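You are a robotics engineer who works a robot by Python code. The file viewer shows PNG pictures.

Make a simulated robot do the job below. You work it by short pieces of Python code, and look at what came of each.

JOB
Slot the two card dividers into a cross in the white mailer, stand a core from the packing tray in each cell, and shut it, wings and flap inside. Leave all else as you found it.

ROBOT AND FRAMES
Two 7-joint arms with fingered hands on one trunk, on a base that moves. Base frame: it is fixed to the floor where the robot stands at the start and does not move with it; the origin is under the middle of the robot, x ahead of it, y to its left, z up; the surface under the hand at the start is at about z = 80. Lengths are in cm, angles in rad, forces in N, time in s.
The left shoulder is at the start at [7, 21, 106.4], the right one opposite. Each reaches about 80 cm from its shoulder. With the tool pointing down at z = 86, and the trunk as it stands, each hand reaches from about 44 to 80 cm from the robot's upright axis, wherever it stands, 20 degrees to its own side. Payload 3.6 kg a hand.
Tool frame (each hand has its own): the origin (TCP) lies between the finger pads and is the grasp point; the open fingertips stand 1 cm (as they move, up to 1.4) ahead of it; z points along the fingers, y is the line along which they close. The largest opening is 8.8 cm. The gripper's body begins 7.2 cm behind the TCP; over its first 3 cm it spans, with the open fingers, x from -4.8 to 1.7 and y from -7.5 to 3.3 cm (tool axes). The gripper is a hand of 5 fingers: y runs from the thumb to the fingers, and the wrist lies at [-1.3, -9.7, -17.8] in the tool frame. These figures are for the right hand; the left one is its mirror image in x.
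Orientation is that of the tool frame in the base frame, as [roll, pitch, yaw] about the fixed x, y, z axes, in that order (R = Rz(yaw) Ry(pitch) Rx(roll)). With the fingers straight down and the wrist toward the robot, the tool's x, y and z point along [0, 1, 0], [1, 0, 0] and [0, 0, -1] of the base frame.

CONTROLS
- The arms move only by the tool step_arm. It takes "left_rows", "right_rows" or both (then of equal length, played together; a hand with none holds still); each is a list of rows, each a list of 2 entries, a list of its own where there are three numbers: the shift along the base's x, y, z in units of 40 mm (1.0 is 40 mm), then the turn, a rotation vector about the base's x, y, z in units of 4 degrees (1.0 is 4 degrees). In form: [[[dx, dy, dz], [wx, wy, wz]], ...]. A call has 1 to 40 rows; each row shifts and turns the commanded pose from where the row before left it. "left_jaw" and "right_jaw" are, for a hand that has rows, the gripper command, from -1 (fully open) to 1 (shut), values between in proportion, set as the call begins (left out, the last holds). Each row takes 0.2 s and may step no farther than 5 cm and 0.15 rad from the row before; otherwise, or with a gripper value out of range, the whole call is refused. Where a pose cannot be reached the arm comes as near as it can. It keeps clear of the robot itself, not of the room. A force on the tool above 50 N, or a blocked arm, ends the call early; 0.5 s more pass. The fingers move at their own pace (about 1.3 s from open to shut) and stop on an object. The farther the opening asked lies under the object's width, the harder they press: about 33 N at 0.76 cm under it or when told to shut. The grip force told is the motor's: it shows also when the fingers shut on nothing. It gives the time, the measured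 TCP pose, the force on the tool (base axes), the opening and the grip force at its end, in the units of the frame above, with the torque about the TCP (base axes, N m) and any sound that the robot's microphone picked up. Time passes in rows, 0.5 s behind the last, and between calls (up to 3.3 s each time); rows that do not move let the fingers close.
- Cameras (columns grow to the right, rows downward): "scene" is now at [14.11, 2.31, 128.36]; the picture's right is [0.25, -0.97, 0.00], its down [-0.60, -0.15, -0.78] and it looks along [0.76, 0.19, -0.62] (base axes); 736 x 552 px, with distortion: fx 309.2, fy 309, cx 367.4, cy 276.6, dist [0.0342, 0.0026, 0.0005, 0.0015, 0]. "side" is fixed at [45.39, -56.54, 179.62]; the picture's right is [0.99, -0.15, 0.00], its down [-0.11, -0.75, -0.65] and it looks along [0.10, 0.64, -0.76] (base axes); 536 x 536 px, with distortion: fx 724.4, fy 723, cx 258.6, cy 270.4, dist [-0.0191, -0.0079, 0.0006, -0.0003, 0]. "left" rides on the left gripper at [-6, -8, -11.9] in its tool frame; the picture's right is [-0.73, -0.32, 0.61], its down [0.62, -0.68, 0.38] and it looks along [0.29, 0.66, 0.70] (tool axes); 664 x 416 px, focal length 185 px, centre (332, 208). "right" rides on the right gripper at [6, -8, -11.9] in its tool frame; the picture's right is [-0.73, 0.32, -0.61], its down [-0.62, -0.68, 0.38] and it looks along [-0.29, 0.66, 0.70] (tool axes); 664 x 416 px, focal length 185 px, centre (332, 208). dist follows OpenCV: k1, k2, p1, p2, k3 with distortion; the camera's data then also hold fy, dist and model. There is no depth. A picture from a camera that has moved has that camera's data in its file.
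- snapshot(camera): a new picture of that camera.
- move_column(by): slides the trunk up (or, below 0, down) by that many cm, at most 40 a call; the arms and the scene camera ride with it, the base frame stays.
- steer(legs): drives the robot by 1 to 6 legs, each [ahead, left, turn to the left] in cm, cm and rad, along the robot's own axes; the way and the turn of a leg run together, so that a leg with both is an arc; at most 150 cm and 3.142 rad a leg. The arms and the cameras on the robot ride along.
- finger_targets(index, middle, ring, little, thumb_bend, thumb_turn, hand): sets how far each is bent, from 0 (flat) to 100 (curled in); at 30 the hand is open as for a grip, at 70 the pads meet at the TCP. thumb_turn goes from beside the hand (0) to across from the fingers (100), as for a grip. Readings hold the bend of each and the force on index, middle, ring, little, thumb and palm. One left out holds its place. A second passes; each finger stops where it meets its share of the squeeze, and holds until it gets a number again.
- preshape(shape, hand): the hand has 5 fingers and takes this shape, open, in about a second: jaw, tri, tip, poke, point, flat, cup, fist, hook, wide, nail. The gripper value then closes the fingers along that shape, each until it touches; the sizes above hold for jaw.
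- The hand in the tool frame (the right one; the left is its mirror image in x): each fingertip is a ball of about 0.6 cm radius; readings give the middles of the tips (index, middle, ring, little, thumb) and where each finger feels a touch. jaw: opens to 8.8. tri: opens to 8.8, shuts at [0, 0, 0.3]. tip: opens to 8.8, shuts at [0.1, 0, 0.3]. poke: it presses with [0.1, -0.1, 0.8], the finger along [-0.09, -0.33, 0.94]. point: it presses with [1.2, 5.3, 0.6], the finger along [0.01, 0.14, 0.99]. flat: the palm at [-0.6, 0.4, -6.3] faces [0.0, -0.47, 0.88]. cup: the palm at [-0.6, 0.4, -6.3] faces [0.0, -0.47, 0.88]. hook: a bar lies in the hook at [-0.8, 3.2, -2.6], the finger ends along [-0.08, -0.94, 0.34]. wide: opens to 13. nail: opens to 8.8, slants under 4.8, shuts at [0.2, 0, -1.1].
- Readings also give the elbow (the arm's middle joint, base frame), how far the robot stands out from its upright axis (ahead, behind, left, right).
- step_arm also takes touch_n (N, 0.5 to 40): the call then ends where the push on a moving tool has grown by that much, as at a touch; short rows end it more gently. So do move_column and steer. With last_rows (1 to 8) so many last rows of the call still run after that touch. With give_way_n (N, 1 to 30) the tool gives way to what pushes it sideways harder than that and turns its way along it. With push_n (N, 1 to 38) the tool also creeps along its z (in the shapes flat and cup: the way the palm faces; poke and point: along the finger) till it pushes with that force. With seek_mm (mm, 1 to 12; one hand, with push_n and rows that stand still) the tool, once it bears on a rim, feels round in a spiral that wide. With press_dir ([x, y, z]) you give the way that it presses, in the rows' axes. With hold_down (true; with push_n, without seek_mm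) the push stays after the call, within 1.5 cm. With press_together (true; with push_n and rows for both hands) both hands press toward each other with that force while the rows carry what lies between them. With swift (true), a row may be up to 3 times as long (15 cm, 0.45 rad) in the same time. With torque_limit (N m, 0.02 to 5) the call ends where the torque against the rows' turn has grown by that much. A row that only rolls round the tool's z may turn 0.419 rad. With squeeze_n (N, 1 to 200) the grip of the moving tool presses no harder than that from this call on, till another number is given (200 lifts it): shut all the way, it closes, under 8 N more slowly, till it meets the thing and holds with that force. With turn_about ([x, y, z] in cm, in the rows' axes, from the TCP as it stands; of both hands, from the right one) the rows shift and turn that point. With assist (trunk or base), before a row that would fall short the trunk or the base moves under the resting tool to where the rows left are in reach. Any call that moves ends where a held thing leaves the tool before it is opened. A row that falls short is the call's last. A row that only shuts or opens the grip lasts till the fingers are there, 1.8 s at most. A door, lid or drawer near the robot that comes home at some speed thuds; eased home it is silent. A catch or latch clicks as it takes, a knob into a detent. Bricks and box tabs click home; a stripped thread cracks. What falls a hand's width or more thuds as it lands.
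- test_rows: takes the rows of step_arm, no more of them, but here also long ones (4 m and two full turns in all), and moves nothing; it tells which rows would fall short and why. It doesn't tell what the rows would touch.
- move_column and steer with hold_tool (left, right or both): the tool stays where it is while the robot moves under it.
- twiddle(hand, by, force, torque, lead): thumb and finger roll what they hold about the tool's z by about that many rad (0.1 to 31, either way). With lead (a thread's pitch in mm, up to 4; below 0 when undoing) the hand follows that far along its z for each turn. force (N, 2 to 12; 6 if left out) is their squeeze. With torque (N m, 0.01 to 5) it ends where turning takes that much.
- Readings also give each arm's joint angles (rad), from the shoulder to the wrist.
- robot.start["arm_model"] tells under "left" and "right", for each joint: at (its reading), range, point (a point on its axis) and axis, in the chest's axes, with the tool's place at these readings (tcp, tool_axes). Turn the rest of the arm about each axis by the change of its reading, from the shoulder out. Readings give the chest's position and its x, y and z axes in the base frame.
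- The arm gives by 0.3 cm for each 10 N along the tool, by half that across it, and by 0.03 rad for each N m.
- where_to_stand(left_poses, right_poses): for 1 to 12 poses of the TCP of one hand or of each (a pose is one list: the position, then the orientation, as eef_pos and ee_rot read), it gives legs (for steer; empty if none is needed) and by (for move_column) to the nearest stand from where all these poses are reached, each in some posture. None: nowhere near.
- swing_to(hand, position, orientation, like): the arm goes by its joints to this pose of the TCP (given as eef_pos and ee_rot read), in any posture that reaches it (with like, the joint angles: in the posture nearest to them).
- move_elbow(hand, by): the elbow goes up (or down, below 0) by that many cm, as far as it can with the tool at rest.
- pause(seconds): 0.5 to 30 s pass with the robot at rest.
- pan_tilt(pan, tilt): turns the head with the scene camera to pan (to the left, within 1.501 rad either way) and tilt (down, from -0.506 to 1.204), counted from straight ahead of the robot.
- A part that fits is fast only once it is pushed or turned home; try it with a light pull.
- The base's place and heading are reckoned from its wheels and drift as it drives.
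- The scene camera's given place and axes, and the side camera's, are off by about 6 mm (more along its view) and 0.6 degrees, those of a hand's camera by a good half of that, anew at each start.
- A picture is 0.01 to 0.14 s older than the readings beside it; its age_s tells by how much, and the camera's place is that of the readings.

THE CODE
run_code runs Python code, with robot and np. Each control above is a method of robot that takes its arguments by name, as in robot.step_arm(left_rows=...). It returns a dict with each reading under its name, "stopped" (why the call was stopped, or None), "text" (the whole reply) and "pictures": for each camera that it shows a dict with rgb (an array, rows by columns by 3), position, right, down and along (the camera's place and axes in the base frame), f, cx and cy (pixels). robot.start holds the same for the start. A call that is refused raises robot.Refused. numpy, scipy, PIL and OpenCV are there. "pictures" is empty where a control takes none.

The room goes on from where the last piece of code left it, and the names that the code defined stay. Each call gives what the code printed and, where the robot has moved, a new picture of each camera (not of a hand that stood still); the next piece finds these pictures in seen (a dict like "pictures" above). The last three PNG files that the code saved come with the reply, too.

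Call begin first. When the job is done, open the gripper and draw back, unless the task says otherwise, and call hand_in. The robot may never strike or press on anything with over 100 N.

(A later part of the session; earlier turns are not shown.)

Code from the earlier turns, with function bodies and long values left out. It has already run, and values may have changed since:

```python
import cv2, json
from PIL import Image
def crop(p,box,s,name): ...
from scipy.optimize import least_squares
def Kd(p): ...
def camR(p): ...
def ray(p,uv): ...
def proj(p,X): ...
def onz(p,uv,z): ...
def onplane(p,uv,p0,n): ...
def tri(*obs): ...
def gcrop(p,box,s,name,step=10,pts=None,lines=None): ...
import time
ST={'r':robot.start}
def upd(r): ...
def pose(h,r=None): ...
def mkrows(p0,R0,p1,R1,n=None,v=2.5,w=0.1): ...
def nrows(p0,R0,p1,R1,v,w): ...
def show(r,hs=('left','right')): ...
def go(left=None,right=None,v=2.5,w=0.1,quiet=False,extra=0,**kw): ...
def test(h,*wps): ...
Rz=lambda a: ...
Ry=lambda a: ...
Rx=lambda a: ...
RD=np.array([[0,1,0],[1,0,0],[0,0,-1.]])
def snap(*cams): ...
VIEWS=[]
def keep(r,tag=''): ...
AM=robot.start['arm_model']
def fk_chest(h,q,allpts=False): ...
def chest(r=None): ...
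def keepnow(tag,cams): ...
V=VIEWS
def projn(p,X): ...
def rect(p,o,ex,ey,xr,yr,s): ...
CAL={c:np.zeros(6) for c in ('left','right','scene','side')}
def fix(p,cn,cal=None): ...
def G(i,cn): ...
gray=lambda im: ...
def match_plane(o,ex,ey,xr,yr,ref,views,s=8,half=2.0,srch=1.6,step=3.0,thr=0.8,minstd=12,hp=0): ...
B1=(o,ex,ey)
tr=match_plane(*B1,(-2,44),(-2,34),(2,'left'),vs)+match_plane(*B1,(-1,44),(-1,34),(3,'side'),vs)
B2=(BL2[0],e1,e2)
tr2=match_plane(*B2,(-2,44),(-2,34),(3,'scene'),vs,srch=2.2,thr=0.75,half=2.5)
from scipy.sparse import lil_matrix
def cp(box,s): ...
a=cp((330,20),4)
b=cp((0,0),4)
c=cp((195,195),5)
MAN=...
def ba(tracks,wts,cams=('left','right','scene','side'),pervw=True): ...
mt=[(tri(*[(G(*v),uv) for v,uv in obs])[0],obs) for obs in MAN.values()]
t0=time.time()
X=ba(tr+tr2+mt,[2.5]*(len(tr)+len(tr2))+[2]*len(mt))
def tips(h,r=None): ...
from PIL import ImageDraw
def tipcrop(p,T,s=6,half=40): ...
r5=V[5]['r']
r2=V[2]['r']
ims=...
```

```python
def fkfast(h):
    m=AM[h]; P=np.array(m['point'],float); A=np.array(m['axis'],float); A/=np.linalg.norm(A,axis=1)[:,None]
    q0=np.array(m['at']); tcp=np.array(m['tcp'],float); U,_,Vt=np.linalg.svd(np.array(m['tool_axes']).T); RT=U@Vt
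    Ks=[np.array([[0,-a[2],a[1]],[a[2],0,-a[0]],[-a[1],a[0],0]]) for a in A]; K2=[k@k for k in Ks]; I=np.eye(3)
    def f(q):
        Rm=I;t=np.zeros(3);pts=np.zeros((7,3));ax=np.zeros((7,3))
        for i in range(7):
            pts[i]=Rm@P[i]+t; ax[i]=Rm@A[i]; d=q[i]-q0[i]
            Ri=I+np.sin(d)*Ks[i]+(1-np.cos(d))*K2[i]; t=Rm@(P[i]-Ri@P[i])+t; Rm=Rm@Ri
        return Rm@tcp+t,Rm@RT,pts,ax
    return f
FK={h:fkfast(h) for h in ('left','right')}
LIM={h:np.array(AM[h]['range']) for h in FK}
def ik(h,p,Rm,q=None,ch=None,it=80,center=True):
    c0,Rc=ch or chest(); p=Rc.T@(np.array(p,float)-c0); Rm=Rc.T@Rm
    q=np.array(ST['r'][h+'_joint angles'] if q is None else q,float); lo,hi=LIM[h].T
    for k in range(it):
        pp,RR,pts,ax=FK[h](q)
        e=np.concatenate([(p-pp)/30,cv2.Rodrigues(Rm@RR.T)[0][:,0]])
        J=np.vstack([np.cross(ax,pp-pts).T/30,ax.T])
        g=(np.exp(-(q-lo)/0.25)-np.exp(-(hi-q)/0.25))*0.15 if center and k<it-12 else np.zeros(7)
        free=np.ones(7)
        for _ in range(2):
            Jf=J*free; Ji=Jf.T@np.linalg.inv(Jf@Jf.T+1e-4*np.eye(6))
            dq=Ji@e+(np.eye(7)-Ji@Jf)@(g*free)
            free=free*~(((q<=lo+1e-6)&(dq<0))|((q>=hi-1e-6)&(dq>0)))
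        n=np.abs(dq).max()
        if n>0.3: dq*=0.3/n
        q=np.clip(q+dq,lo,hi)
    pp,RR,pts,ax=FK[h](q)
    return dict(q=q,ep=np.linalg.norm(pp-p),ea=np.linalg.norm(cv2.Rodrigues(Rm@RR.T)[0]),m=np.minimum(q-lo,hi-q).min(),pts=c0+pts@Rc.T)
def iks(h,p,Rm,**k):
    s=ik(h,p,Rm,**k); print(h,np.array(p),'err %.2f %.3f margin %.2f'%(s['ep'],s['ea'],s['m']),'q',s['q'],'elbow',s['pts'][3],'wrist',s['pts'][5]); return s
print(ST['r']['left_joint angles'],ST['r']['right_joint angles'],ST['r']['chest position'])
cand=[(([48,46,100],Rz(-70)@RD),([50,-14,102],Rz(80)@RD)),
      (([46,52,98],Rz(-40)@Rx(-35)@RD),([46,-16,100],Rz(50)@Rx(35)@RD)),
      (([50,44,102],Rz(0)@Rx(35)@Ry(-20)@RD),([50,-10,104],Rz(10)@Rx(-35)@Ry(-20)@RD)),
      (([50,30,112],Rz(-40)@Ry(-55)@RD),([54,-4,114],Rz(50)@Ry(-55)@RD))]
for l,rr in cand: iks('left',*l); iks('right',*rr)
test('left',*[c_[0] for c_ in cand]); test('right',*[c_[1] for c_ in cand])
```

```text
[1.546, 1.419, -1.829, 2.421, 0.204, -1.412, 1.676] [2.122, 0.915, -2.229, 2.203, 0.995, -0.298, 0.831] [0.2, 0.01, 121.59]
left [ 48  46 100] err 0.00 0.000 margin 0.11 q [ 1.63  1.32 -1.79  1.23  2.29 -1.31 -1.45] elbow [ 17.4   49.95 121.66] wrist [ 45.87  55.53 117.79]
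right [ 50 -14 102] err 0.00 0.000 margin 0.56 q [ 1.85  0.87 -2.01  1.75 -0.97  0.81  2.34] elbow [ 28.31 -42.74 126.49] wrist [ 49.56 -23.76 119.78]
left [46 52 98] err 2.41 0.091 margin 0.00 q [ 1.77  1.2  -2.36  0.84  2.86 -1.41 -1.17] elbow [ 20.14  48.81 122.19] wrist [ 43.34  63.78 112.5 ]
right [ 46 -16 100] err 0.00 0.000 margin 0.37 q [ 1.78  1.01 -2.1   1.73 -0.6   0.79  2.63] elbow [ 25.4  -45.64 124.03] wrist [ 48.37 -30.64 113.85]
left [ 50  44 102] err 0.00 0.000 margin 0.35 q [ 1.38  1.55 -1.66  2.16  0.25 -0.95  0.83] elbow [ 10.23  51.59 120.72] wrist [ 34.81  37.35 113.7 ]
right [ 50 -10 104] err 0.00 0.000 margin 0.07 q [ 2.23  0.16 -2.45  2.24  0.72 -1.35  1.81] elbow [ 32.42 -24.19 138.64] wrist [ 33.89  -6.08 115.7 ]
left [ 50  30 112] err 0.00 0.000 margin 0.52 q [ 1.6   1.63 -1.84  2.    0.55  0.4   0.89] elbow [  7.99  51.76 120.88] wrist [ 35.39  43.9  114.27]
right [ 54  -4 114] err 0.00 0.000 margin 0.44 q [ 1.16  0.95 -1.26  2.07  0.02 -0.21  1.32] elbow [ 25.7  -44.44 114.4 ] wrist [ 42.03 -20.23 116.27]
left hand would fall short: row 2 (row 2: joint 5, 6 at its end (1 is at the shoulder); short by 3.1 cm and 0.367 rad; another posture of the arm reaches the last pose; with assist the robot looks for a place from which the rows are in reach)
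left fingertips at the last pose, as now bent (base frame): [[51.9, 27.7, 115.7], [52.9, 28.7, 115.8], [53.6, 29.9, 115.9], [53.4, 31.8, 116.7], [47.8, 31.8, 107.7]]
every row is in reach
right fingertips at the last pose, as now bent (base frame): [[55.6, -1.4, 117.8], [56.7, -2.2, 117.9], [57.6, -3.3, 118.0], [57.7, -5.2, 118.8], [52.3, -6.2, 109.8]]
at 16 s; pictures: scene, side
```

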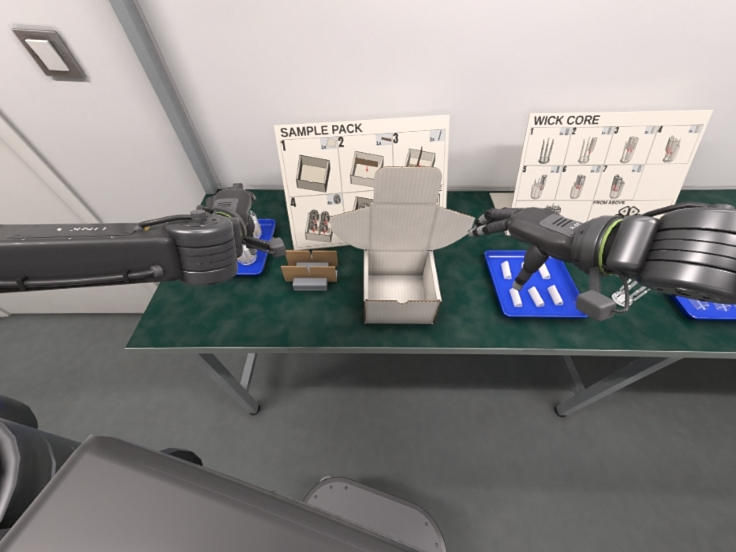

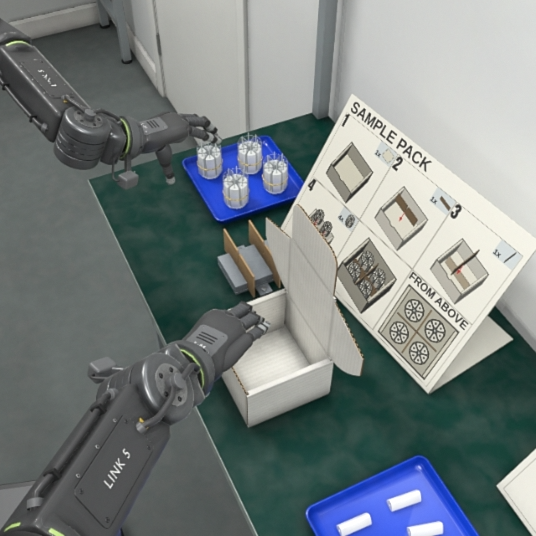

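```python
cand[1]=(([46,48,98],Rz(-25)@Rx(-20)@Ry(-15)@RD),cand[1][1])
for l,rr in cand:
    r=go(left=l,right=rr,extra=4,w=0.12); print(keepnow('cal',['scene','left','right','side']))
Image.fromarray(np.vstack([np.hstack([VIEWS[i]['pics']['left']['rgb'],VIEWS[i]['pics']['right']['rgb']]) for i in (7,8,9)])).save('a.png')
```

```text
t=19.6 stopped=None
 l p=[47.99 45.85 99.83] rot=[3.137, 0.001, 0.349] F=[ 0.4  0.1 -0.3] open=8.76 grip=0.1 ff=[0.0, 0.0, 0.0, 0.0, 0.0, 0.0]
 r p=[ 49.99 -14.01 102.  ] rot=[3.141, -0.004, 2.974] F=[-0.2  0.2 -0.6] open=8.78 grip=0.1 ff=[0.0, 0.1, 0.1, 0.1, 0.0, 0.0]
7
t=22.0 stopped=None
 l p=[46.04 48.12 98.02] rot=[2.883, 0.35, 1.137] F=[0.4 0.1 0. ] open=8.76 grip=0.1 ff=[0.0, 0.0, 0.1, 0.0, 0.1, 0.0]
 r p=[ 46.13 -16.    99.92] rot=[-3.137, -0.601, 2.446] F=[ 0.1  0.8 -1. ] open=8.78 grip=0.0 ff=[0.0, 0.0, 0.0, 0.1, 0.0, 0.1]
8
t=25.6 stopped=None
 l p=[ 50.06  44.06 101.86] rot=[2.793, -0.608, 1.567] F=[-0.2  1.1  0.4] open=8.76 grip=0.1 ff=[0.1, 0.0, 0.0, 0.1, 0.1, 0.1]
 r p=[ 49.83  -9.91 103.93] rot=[2.797, 0.605, 1.751] F=[0.3 0.2 0.7] open=8.78 grip=0.1 ff=[0.0, 0.1, 0.1, 0.1, 0.0, 0.1]
9
t=28.7 stopped=None
 l p=[ 49.77  29.93 111.97] rot=[2.183, 0.0, 0.877] F=[-0.3 -0.6 -1.2] open=8.76 grip=0.0 ff=[0.0, 0.0, 0.0, 0.0, 0.0, 0.0]
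 r p=[ 54.23  -4.09 114.03] rot=[2.182, -0.005, 2.437] F=[-1.4  0.1  0.1] open=8.78 grip=0.1 ff=[0.0, 0.0, 0.1, 0.0, 0.1, 0.0]
10
at 29 s; pictures: scene, right, left, side, a.png
```

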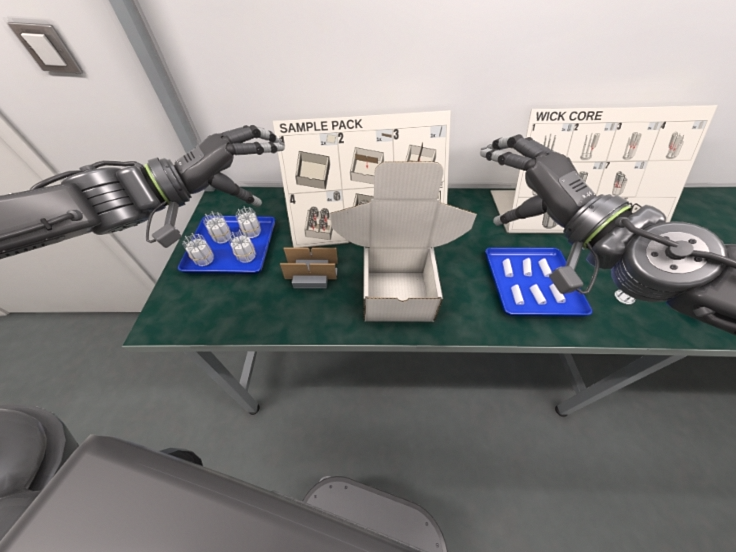

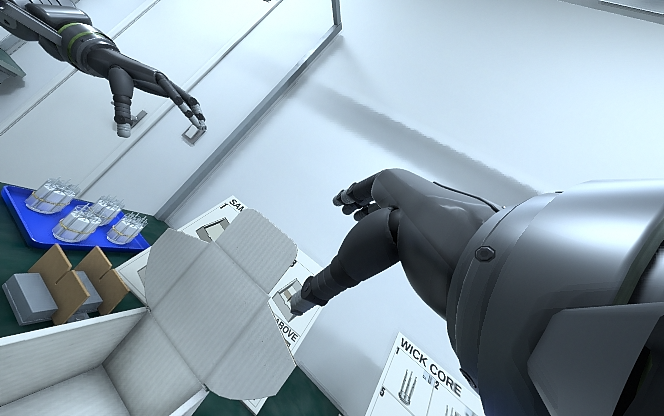

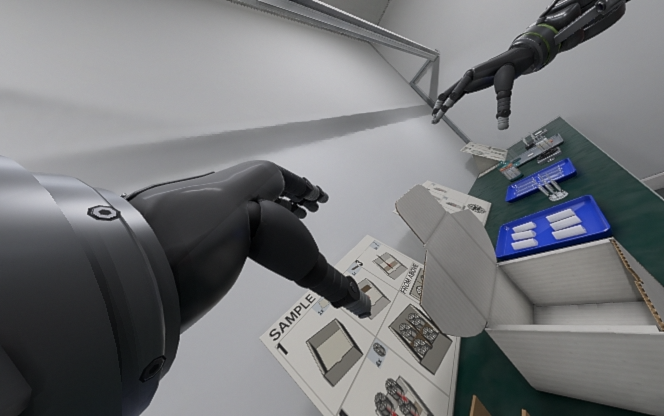

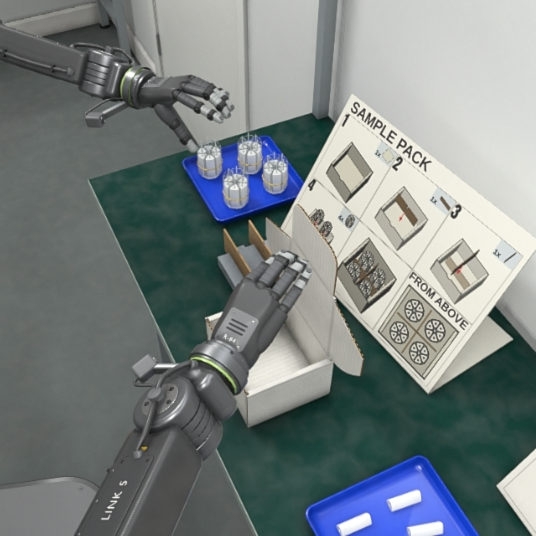

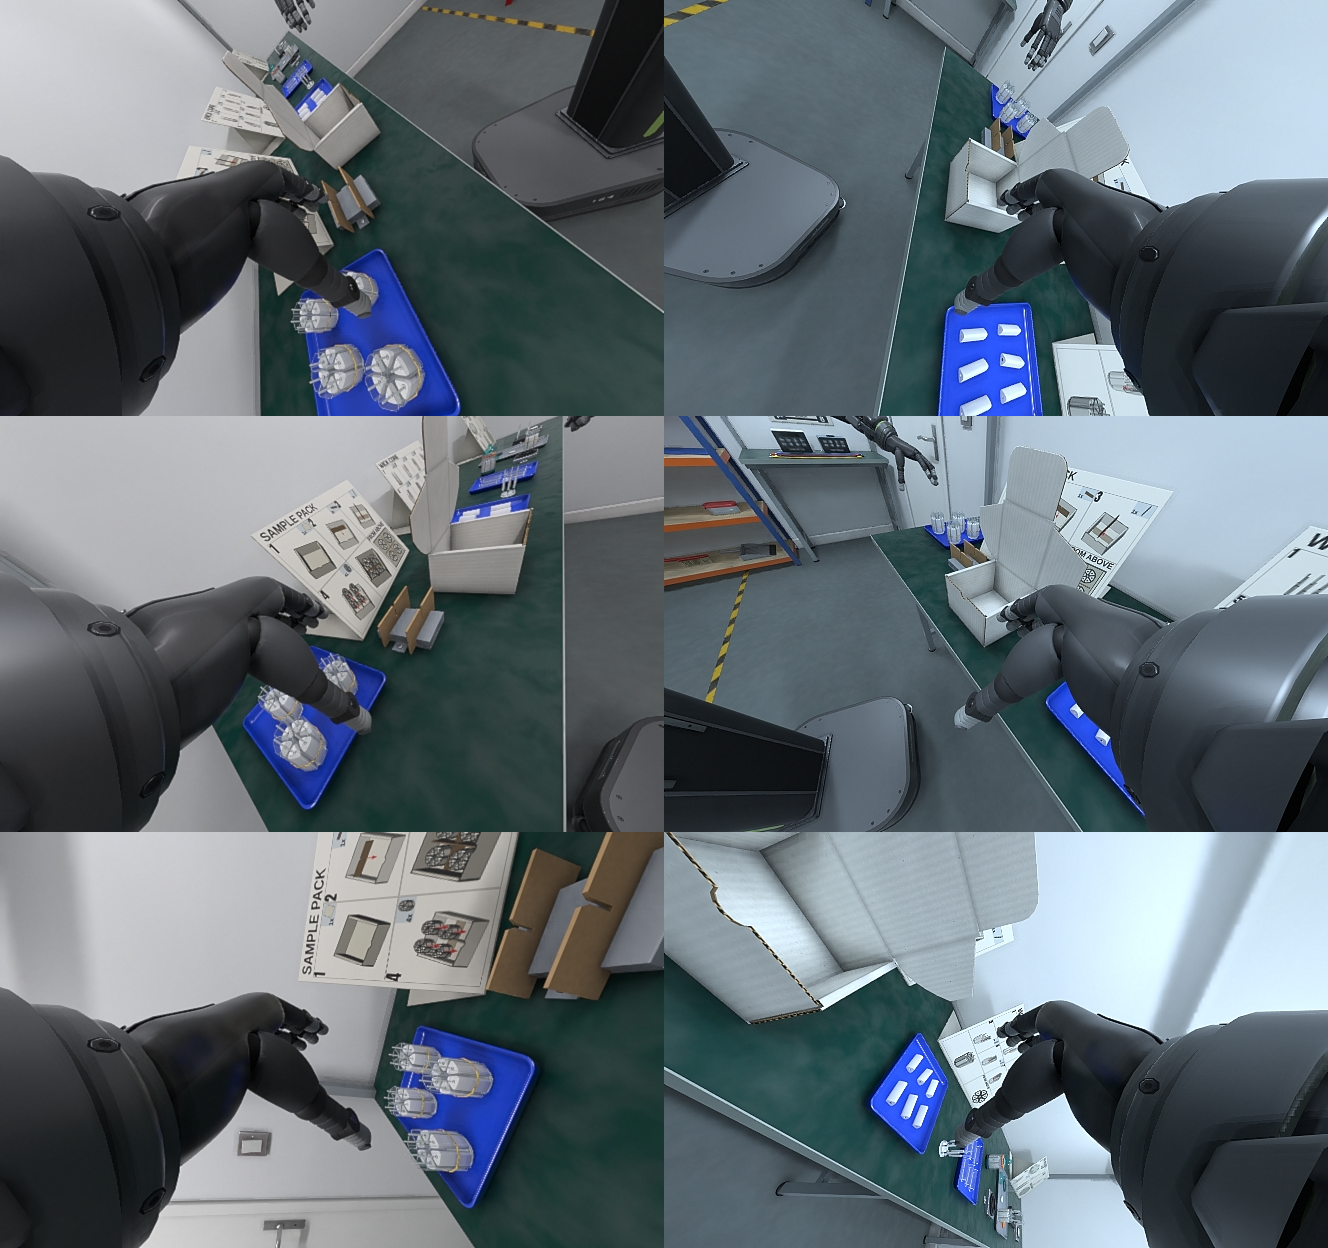

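```python
from scipy.ndimage import map_coordinates
def cub_edges(cen,Rm,half,campos):
    out=[]; cl=Rm.T@(campos-cen)
    for a in range(3):
        b_,c_=(a+1)%3,(a+2)%3
        for sb in(-1,1):
            for sc in(-1,1):
                vb=sb*cl[b_]>half[b_]; vc=sc*cl[c_]>half[c_]
                if vb!=vc:
                    A=np.zeros(3);A[b_]=sb;A[c_]=sc;B=A.copy();A[a]=-1;B[a]=1; out.append((A,B))
    return out
def isgreen(c): return (c[1]>c[0]*1.12+2) and c[1]<120 and c[2]<c[1]*1.08
def iswhite(c): return c.min()>70 and (c.max()-c.min())<0.25*c.max()
def isbrown(c): return c[0]>c[2]*1.3+4 and c[0]>c[1]*1.04 and c[0]>45
def sample(p,uv):
    im=p['rgb']; return np.stack([map_coordinates(im[...,k].astype(np.float32),[uv[:,1],uv[:,0]],order=1) for k in range(3)],1)
def find_edges(p,cen,Rm,half,fin,fout,n=8,srch=3.0,skip=None):
    out=[]; H,W=p['rgb'].shape[:2]; c2=projn(p,cen)[0]
    for A,B in cub_edges(cen,Rm,half,p['position']):
        if np.linalg.norm((A-B)*half)<1.0: continue
        for t in np.linspace(0.1,0.9,n):
            loc=A+(B-A)*t
            if skip and skip(loc): continue
            X=cen+Rm@(loc*half); d=Rm@((B-A)*half); d/=np.linalg.norm(d)
            if (X-p['position'])@p['along']<3: continue
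            u0,u1=projn(p,[X,X+0.05*d]); tg=(u1-u0)/np.linalg.norm(u1-u0); nn=np.array([-tg[1],tg[0]])
            if nn@(u0-c2)<0: nn=-nn
            if not(8<u0[0]<W-8 and 8<u0[1]<H-8): continue
            ss=np.arange(-srch-2,srch+2.01,0.25)
            pts=np.concatenate([u0+ss[:,None]*nn+k*tg for k in(-1,0,1)])
            col=sample(p,pts).reshape(3,-1,3).mean(0)
            g=np.linalg.norm(col[4:]-col[:-4],axis=1); best=None
            for j in np.argsort(-g):
                jj=j+2
                if jj<8 or jj>len(ss)-9 or g[j]<8: continue
                if g[j]<g[j-1] or g[j]<g[j+1]: continue
                ci,co=col[jj-7],col[jj+7]
                if fin(ci) and fout(co):
                    dd=co-ci; f=((col[jj-7:jj+8]-ci)@dd)/(dd@dd); best=ss[jj+7]-np.trapezoid(np.clip(f,0,1),dx=0.25); break
            if best is not None: out.append((loc,(B-A)/2,u0+best*nn))
    return out
def edge_res(p,cen,Rm,half,E):
    loc=np.array([e[0] for e in E]); dr=np.array([e[1] for e in E]); uv=np.array([e[2] for e in E])
    X=cen+(loc*half)@Rm.T; u0=projn(p,X); u1=projn(p,X+0.05*dr@Rm.T); tg=u1-u0; tg/=np.linalg.norm(tg,axis=1)[:,None]
    return tg[:,0]*(uv-u0)[:,1]-tg[:,1]*(uv-u0)[:,0]
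def cub(x): return np.array(x[:3]),Rz(x[3])@Ry(x[7])@Rx(x[8]),np.array(x[4:7])
OBJ={'box':np.array([55.45,7.2,84.3,16.5,7.08,7.85,4.65,0,0]),'d1':np.array([53.6,28.9,83.05,17,0.15,6.6,2.65,0,0]),'d2':np.array([58.3,30.3,83.05,17,0.15,6.6,2.65,0,0])}
def cublines(cen,Rm,half):
    L_=[]
    for a in range(3):
        for sb in(-1,1):
            for sc in(-1,1):
                A=np.zeros(3);A[(a+1)%3]=sb;A[(a+2)%3]=sc;B=A.copy();A[a]=-1;B[a]=1; L_.append((cen+Rm@(A*half),cen+Rm@(B*half)))
    return L_
LL=sum([cublines(*cub(x)) for x in OBJ.values()],[])
gcrop(G(6,'left'),(410,190,610,350),6,'a.png',20,lines=LL)
gcrop(G(8,'left'),(360,80,560,260),5,'b.png',20,lines=LL)
gcrop(G(10,'right'),(0,180,320,416),4,'c.png',20,lines=LL)
```

```text
at 29 s; pictures: a.png, b.png, c.png
```

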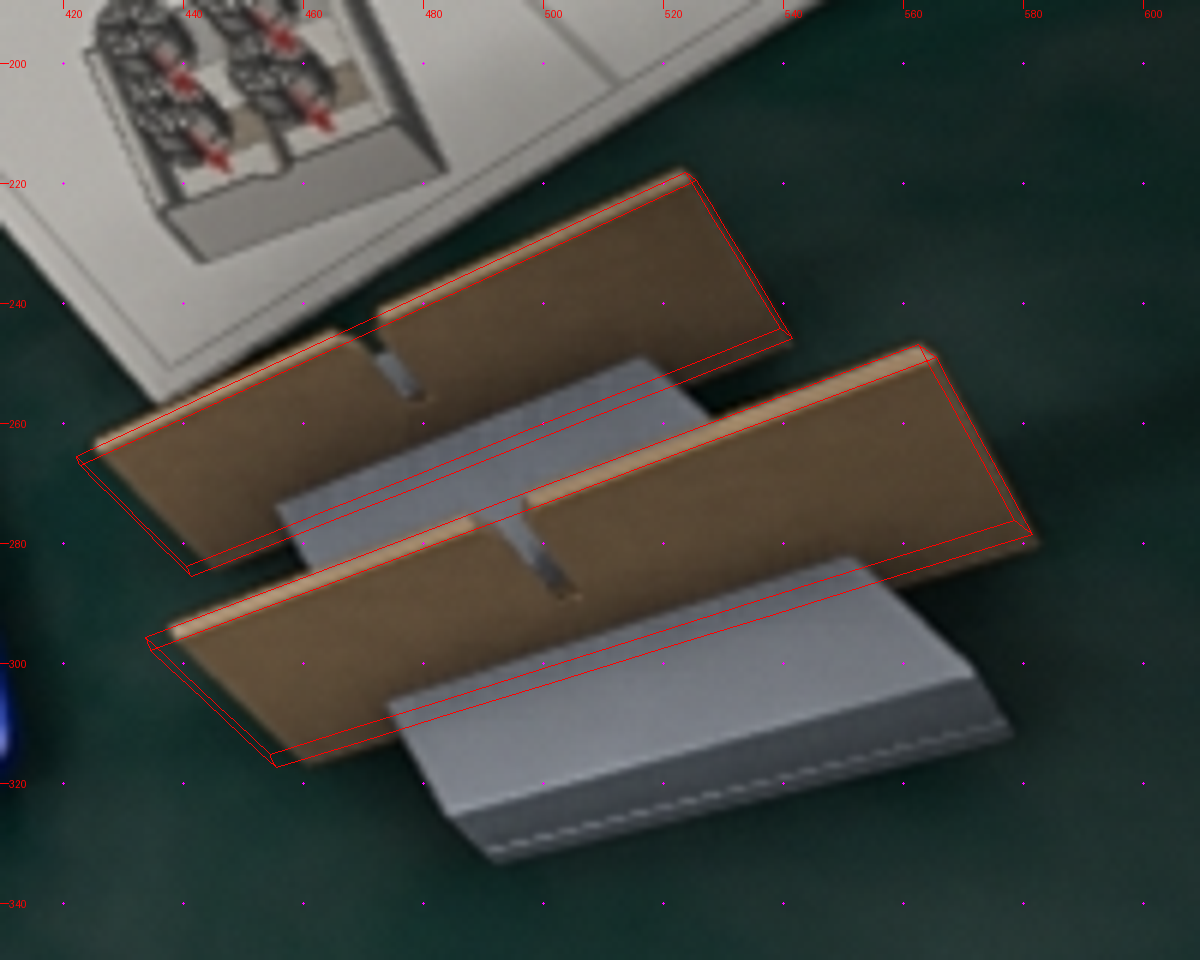

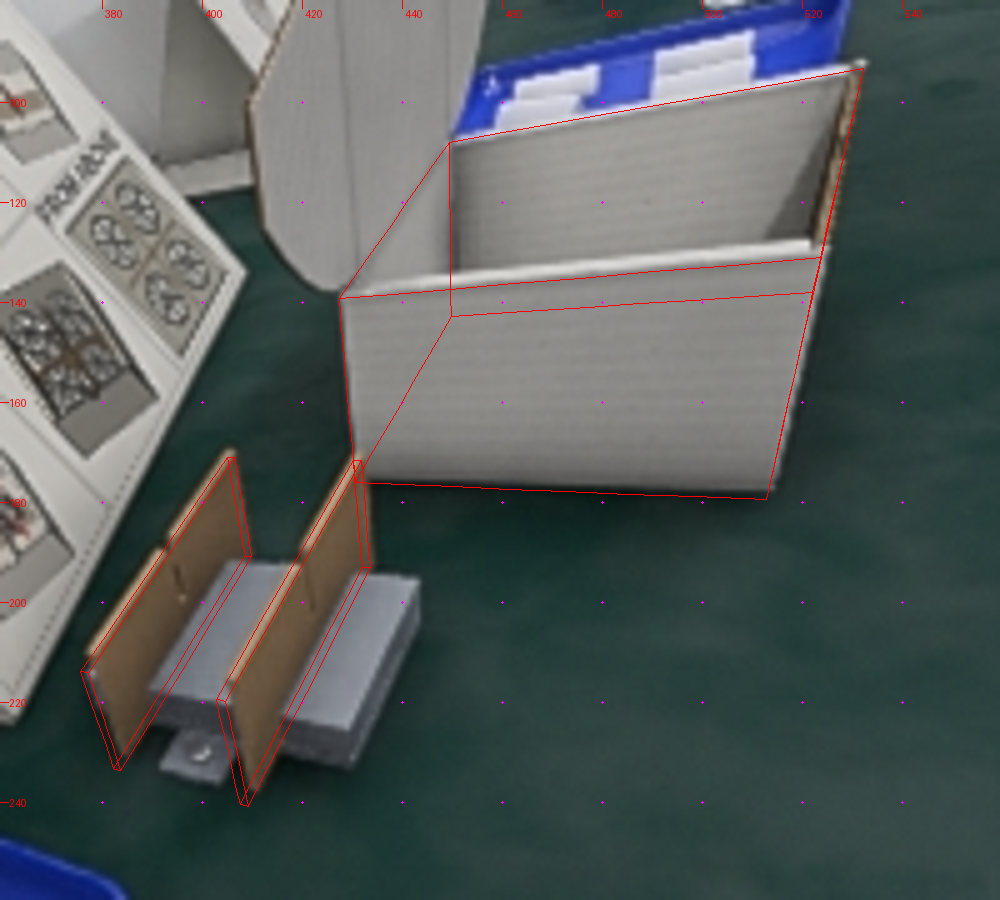

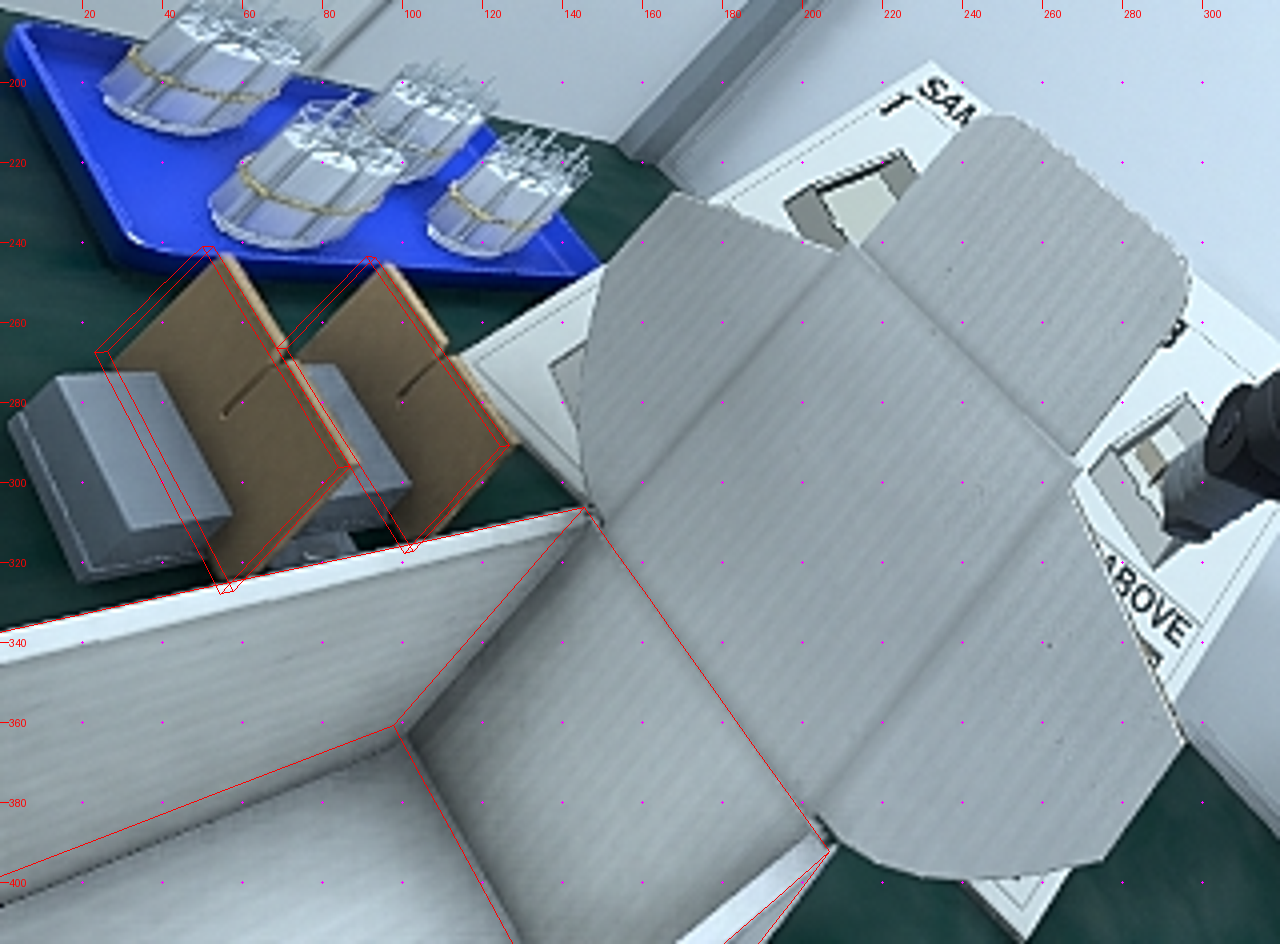

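```python
OBJ['d1']=np.array([53.65,28.65,83.0,17,0.15,6.3,2.75,0,0]); OBJ['d2']=np.array([58.4,30.05,83.0,17,0.15,6.3,2.75,0,0])
vs=[(i,c_) for i in (0,2,3,4,5,6,7,8,9,10) for c_ in ('left','right')]+[(0,'scene'),(3,'scene'),(6,'scene'),(3,'side')]
def refitplane(X,B):
    c0=np.median(X,0); m=np.ones(len(X),bool)
    for _ in range(4):
        n=np.linalg.svd(X[m]-X[m].mean(0))[2][2]; d=(X-X[m].mean(0))@n; m=np.abs(d)<max(0.15,np.percentile(np.abs(d),75))
    c0=X[m].mean(0); o=B[0]-n*((B[0]-c0)@n); e1=B[1]-n*(B[1]@n); e1/=np.linalg.norm(e1); e2=B[2]-n*(B[2]@n)-e1*(B[2]@e1); e2/=np.linalg.norm(e2); return o,e1,e2
B1=refitplane(X[:len(tr)],B1); B2=refitplane(X[len(tr):len(tr)+len(tr2)],B2)
tr=match_plane(*B1,(-2,44),(-2,34),(2,'left'),vs,srch=1.0,thr=0.85,step=3.5)+match_plane(*B1,(-1,44),(-1,34),(3,'side'),vs,srch=1.0,thr=0.85,step=3.5)
tr2=match_plane(*B2,(-2,44),(-2,34),(3,'scene'),vs,srch=1.2,thr=0.8,half=2.5,step=3.5)
def ba2(tracks,views,edges,cams=('left','right','scene','side')):
    vi={v:i for i,v in enumerate(views)}
    ob=np.array([(ti,vi[v],uv[0],uv[1]) for ti,(X,obs) in enumerate(tracks) for v,uv in obs]); T=ob[:,0].astype(int);Vv=ob[:,1].astype(int)
    nc=24; nv=6*len(views); names=list(OBJ); no=9*len(names)
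    sig=np.concatenate([[.3]*3+[.006]*3,[.3]*3+[.006]*3,[.7]*3+[.011]*3,[.9]*3+[.011]*3]); sv=np.tile([.04]*3+[.001]*3,len(views))
    ox=np.concatenate([OBJ[n] for n in names]); so=np.tile([3,3,3,10,1,1,1,1,1.],len(names)); so[7:9]=0.1
    def res(x):
        X=x[nc+nv+no:].reshape(-1,3); r=np.zeros((len(ob),2)); ps={}
        for v,i in vi.items():
            m=Vv==i; ps[v]=fix(VIEWS[v[0]]['pics'][v[1]],v[1],x[6*cams.index(v[1]):][:6]+x[nc+6*i:][:6])
            r[m]=projn(ps[v],X[T[m]])-ob[m,2:4]
        cu={n:cub(x[nc+nv+9*j:][:9]) for j,n in enumerate(names)}
        re=[edge_res(ps[v],*cu[n],E)*2 for v,n,E in edges]
        return np.concatenate([r.ravel()*4]+re+[x[:nc]/sig,x[nc:nc+nv]/sv,(x[nc+nv:nc+nv+no]-ox)/so])
    x0=np.concatenate([CAL[cn] for cn in cams]+[np.zeros(nv),ox]+[t[0] for t in tracks]); r0=res(x0)
    J=lil_matrix((len(r0),len(x0)),dtype=int)
    for k in range(len(ob)):
        j=cams.index(views[Vv[k]][1]); J[2*k:2*k+2,6*j:6*j+6]=1; J[2*k:2*k+2,nc+6*Vv[k]:nc+6*Vv[k]+6]=1; J[2*k:2*k+2,nc+nv+no+3*T[k]:nc+nv+no+3*T[k]+3]=1
    k=2*len(ob)
    for v,n,E in edges:
        j=cams.index(v[1]); J[k:k+len(E),6*j:6*j+6]=1; J[k:k+len(E),nc+6*vi[v]:nc+6*vi[v]+6]=1; jj=nc+nv+9*names.index(n); J[k:k+len(E),jj:jj+9]=1; k+=len(E)
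    for j in range(nc+nv+no): J[k+j,j]=1
    s=least_squares(res,x0,jac_sparsity=J,loss='soft_l1',f_scale=1.5,x_scale='jac',max_nfev=40,tr_options=dict(atol=1e-10,btol=1e-10,maxiter=3000))
    rr=res(s.x); print('pt med',np.median(np.abs(rr[:2*len(ob)]))/4,'edge med',np.median(np.abs(rr[2*len(ob):k]))/2,k-2*len(ob))
    for j,cn in enumerate(cams): CAL[cn]=s.x[6*j:6*j+6].copy(); print(cn,CAL[cn][:3],np.degrees(CAL[cn][3:]))
    for j,n in enumerate(names): OBJ[n]=s.x[nc+nv+9*j:][:9].copy(); print(n,OBJ[n])
    dv=s.x[nc:nc+nv].reshape(-1,6); print('per view rms',dv[:,:3].std(),np.degrees(dv[:,3:].std()), np.abs(dv[:,:3]).max())
    return s.x[nc+nv+no:].reshape(-1,3)
for it in range(2):
    edges=[]
    for v in vs:
        p=G(*v)
        E=find_edges(p,*cub(OBJ['box']),iswhite,isgreen,skip=lambda l:l[0]>0.99 and l[2]>0.99,srch=3-it)
        if E: edges.append((v,'box',E))
        for n in('d1','d2'):
            E=find_edges(p,*cub(OBJ[n]),isbrown,lambda c:not isbrown(c) and c[0]<c[2]*1.2+5,srch=3-it,skip=lambda l:abs(l[1])<0.15 or (l[2]<-0.9 and abs(l[1])<0.7))
            if E: edges.append((v,n,E))
    X=ba2(tr+tr2,vs,edges)
```

```text
pt med 0.04429466587541242 edge med 0.16983824248028886 1323
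left [0.32 0.32 0.44] [ 0.05 -0.2  -0.37]
right [ 0.23  0.07 -0.33] [-0.21  0.06  0.11]
scene [-0.05 -0.41 -0.03] [-0.31  0.92  0.06]
side [-0.13 -0.11 -0.26] [ 0.46 -0.33  0.1 ]
box [55.62  7.25 84.59 16.76  7.13  7.84  4.67  0.21 -0.01]
d1 [53.75 28.66 83.23 16.63  0.13  6.33  2.79  0.15  0.2 ]
d2 [58.58 30.11 83.21 16.67  0.16  6.33  2.8  -0.17  0.01]
per view rms 0.046210138427619084 0.03896269756107235 0.18610601742650282
pt med 0.04403323702481998 edge med 0.1741472252774475 1336
left [0.3  0.31 0.44] [ 0.05 -0.18 -0.36]
right [ 0.25  0.05 -0.35] [-0.23  0.05  0.11]
scene [-0.06 -0.44 -0.04] [-0.34  0.93  0.07]
side [-0.12 -0.13 -0.26] [ 0.45 -0.34  0.12]
box [55.62  7.24 84.62 16.73  7.14  7.83  4.68  0.28 -0.03]
d1 [53.75 28.65 83.25 16.67  0.13  6.32  2.8   0.1   0.2 ]
d2 [58.59 30.11 83.21 16.74  0.16  6.33  2.78  0.01  0.13]
per view rms 0.047381137729901726 0.03660566405542942 0.17953265166304697
at 29 s; pictures: none, as the robot has not moved
```

```python
r10=V[10]['r']
ims=[tipcrop(G(2,'left'),tips('left',r2)[:3],8,26),tipcrop(G(2,'left'),tips('left',r2)[4:],8,26),tipcrop(G(10,'right'),tips('left',r10),4,60),
     tipcrop(G(2,'right'),tips('right',r2)[:3],8,26)[:,::-1],tipcrop(G(2,'right'),tips('right',r2)[4:],8,26)[:,::-1],tipcrop(G(10,'left'),tips('right',r10),4,60)]
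Image.fromarray(np.vstack([np.hstack(ims[i*3:i*3+3]) for i in range(2)])).save('a.png')
gcrop(G(7,'left'),(280,250,460,416),6,'b.png',10)
gcrop(G(9,'left'),(375,190,535,370),6,'c.png',10)
```

```text
at 29 s; pictures: a.png, b.png, c.png
```

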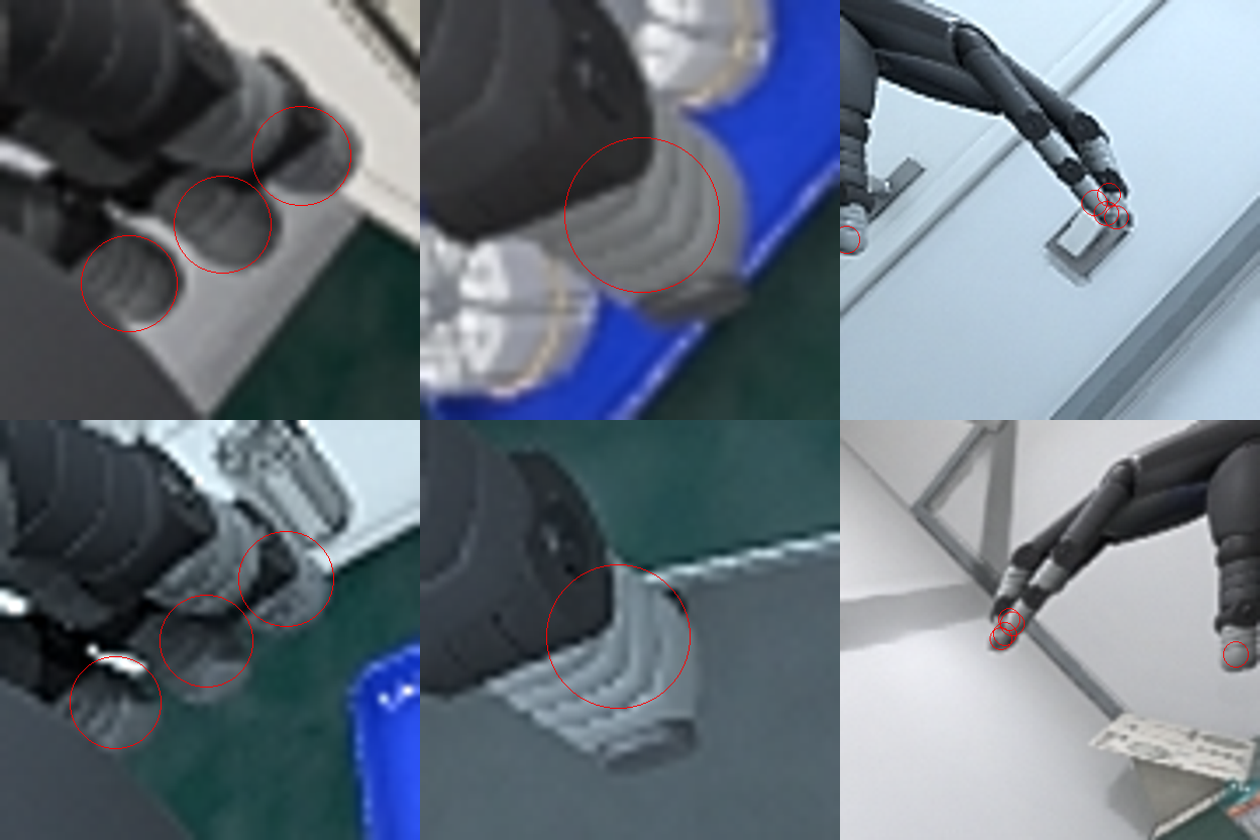

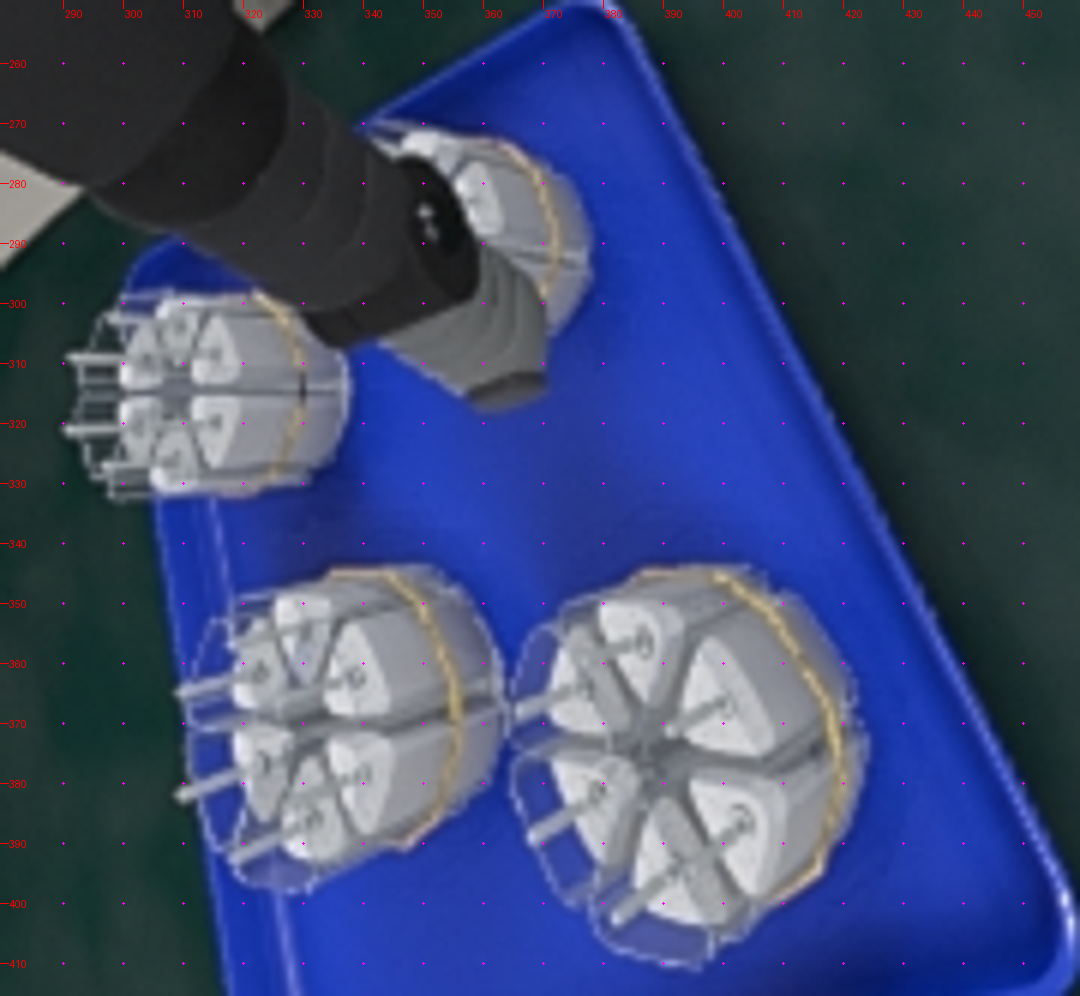

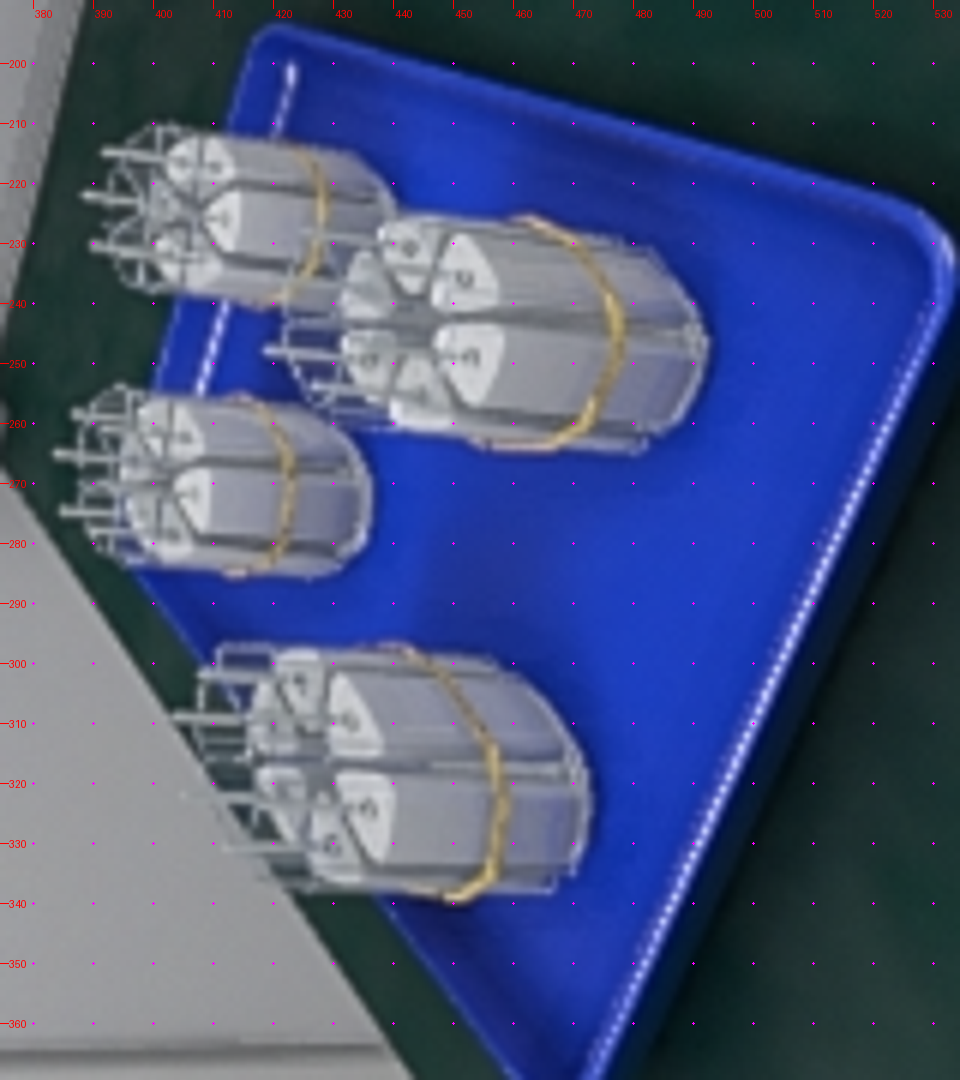

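```python
b=cp((280,250),6); c=cp((375,190),6)
L7,L9=G(7,'left'),G(9,'left')
CO={}
CO['FL']=tri((L7,b(648,765)),(L9,c(312,765)));CO['BL']=tri((L7,b(297,720)),(L9,c(155,470)));CO['BR']=tri((L7,b(175,388)),(L9,c(180,205)))
z=CO['FL'][0][2]; CO['FR']=(onz(L9,c(418,318),z),0)
for k in CO: print(k,CO[k])
def ring(cx,cy,z,r,n=12): 
    P=[np.array([cx+r*np.cos(t),cy+r*np.sin(t),z]) for t in np.linspace(0,2*np.pi,n+1)]; return list(zip(P[:-1],P[1:]))
LL=[]
for k in CO:
    for zz in (80.3,87.3): LL+=ring(*CO[k][0][:2],zz,2.7)
gcrop(L9,(375,190,535,370),6,'a.png',0,lines=LL)
gcrop(G(10,'side'),(185,125,305,225),9,'b.png',0,lines=LL)
BC=OBJ['box'][:3].copy(); BC[2]=0; BR_=Rz(OBJ['box'][3])
toB=lambda X:(np.asarray(X,float)-BC)@BR_
frB=lambda x:np.asarray(x,float)@BR_.T+BC
for k in MAN: print(k,toB(tri(*[(G(*v),uv) for v,uv in MAN[k]])[0]))
for k in CO: print(k,toB(CO[k][0]))
print(toB(OBJ['d1'][:3]),toB(OBJ['d2'][:3]),'robot',toB([0,0,0]))
eu,ev,ez=BR_.T
ims=[rect(G(*v),frB([7.2,0,0]),-ev,ez,(-17,17),(86,114),16) for v in ((10,'right'),(10,'scene'),(3,'side'),(2,'right'))]
im=np.vstack([np.hstack(ims[:2]),np.hstack(ims[2:])]); Image.fromarray(im).save('c.png')
```

```text
FL (array([51.65, 57.  , 85.65]), array([0.09, 0.09]))
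BL (array([59.95, 56.85, 85.85]), array([0.04, 0.04]))
BR (array([63.82, 50.2 , 86.03]), array([0.16, 0.16]))
FR (array([55.63, 47.17, 85.65]), 0)
FLb [-7.08  7.78 79.68]
FRb [-6.98 -7.69 79.6 ]
BRb [ 7.07 -7.94 80.21]
BRt [ 7.11 -7.8  89.1 ]
FRt [-7.05 -7.81 89.28]
FLt [-7.15  7.93 89.21]
BLt [ 6.94  7.98 89.07]
inBL [ 6.71  7.12 80.29]
wingL [ 6.78 14.85 99.16]
wingR [  7.04 -14.72  99.13]
wingR2 [  6.99 -14.79  94.93]
d1Rt [ 4.5  14.76 85.99]
d1Rb [ 4.4  14.81 80.64]
FL [10.52 48.79 85.65]
BL [18.43 46.26 85.85]
BR [20.22 38.77 86.03]
FR [11.5  38.23 85.65]
[ 4.37 21.04 83.25] [ 9.42 21.04 83.21] robot [-55.35   9.08   0.  ]
at 29 s; pictures: a.png, b.png, c.png
```

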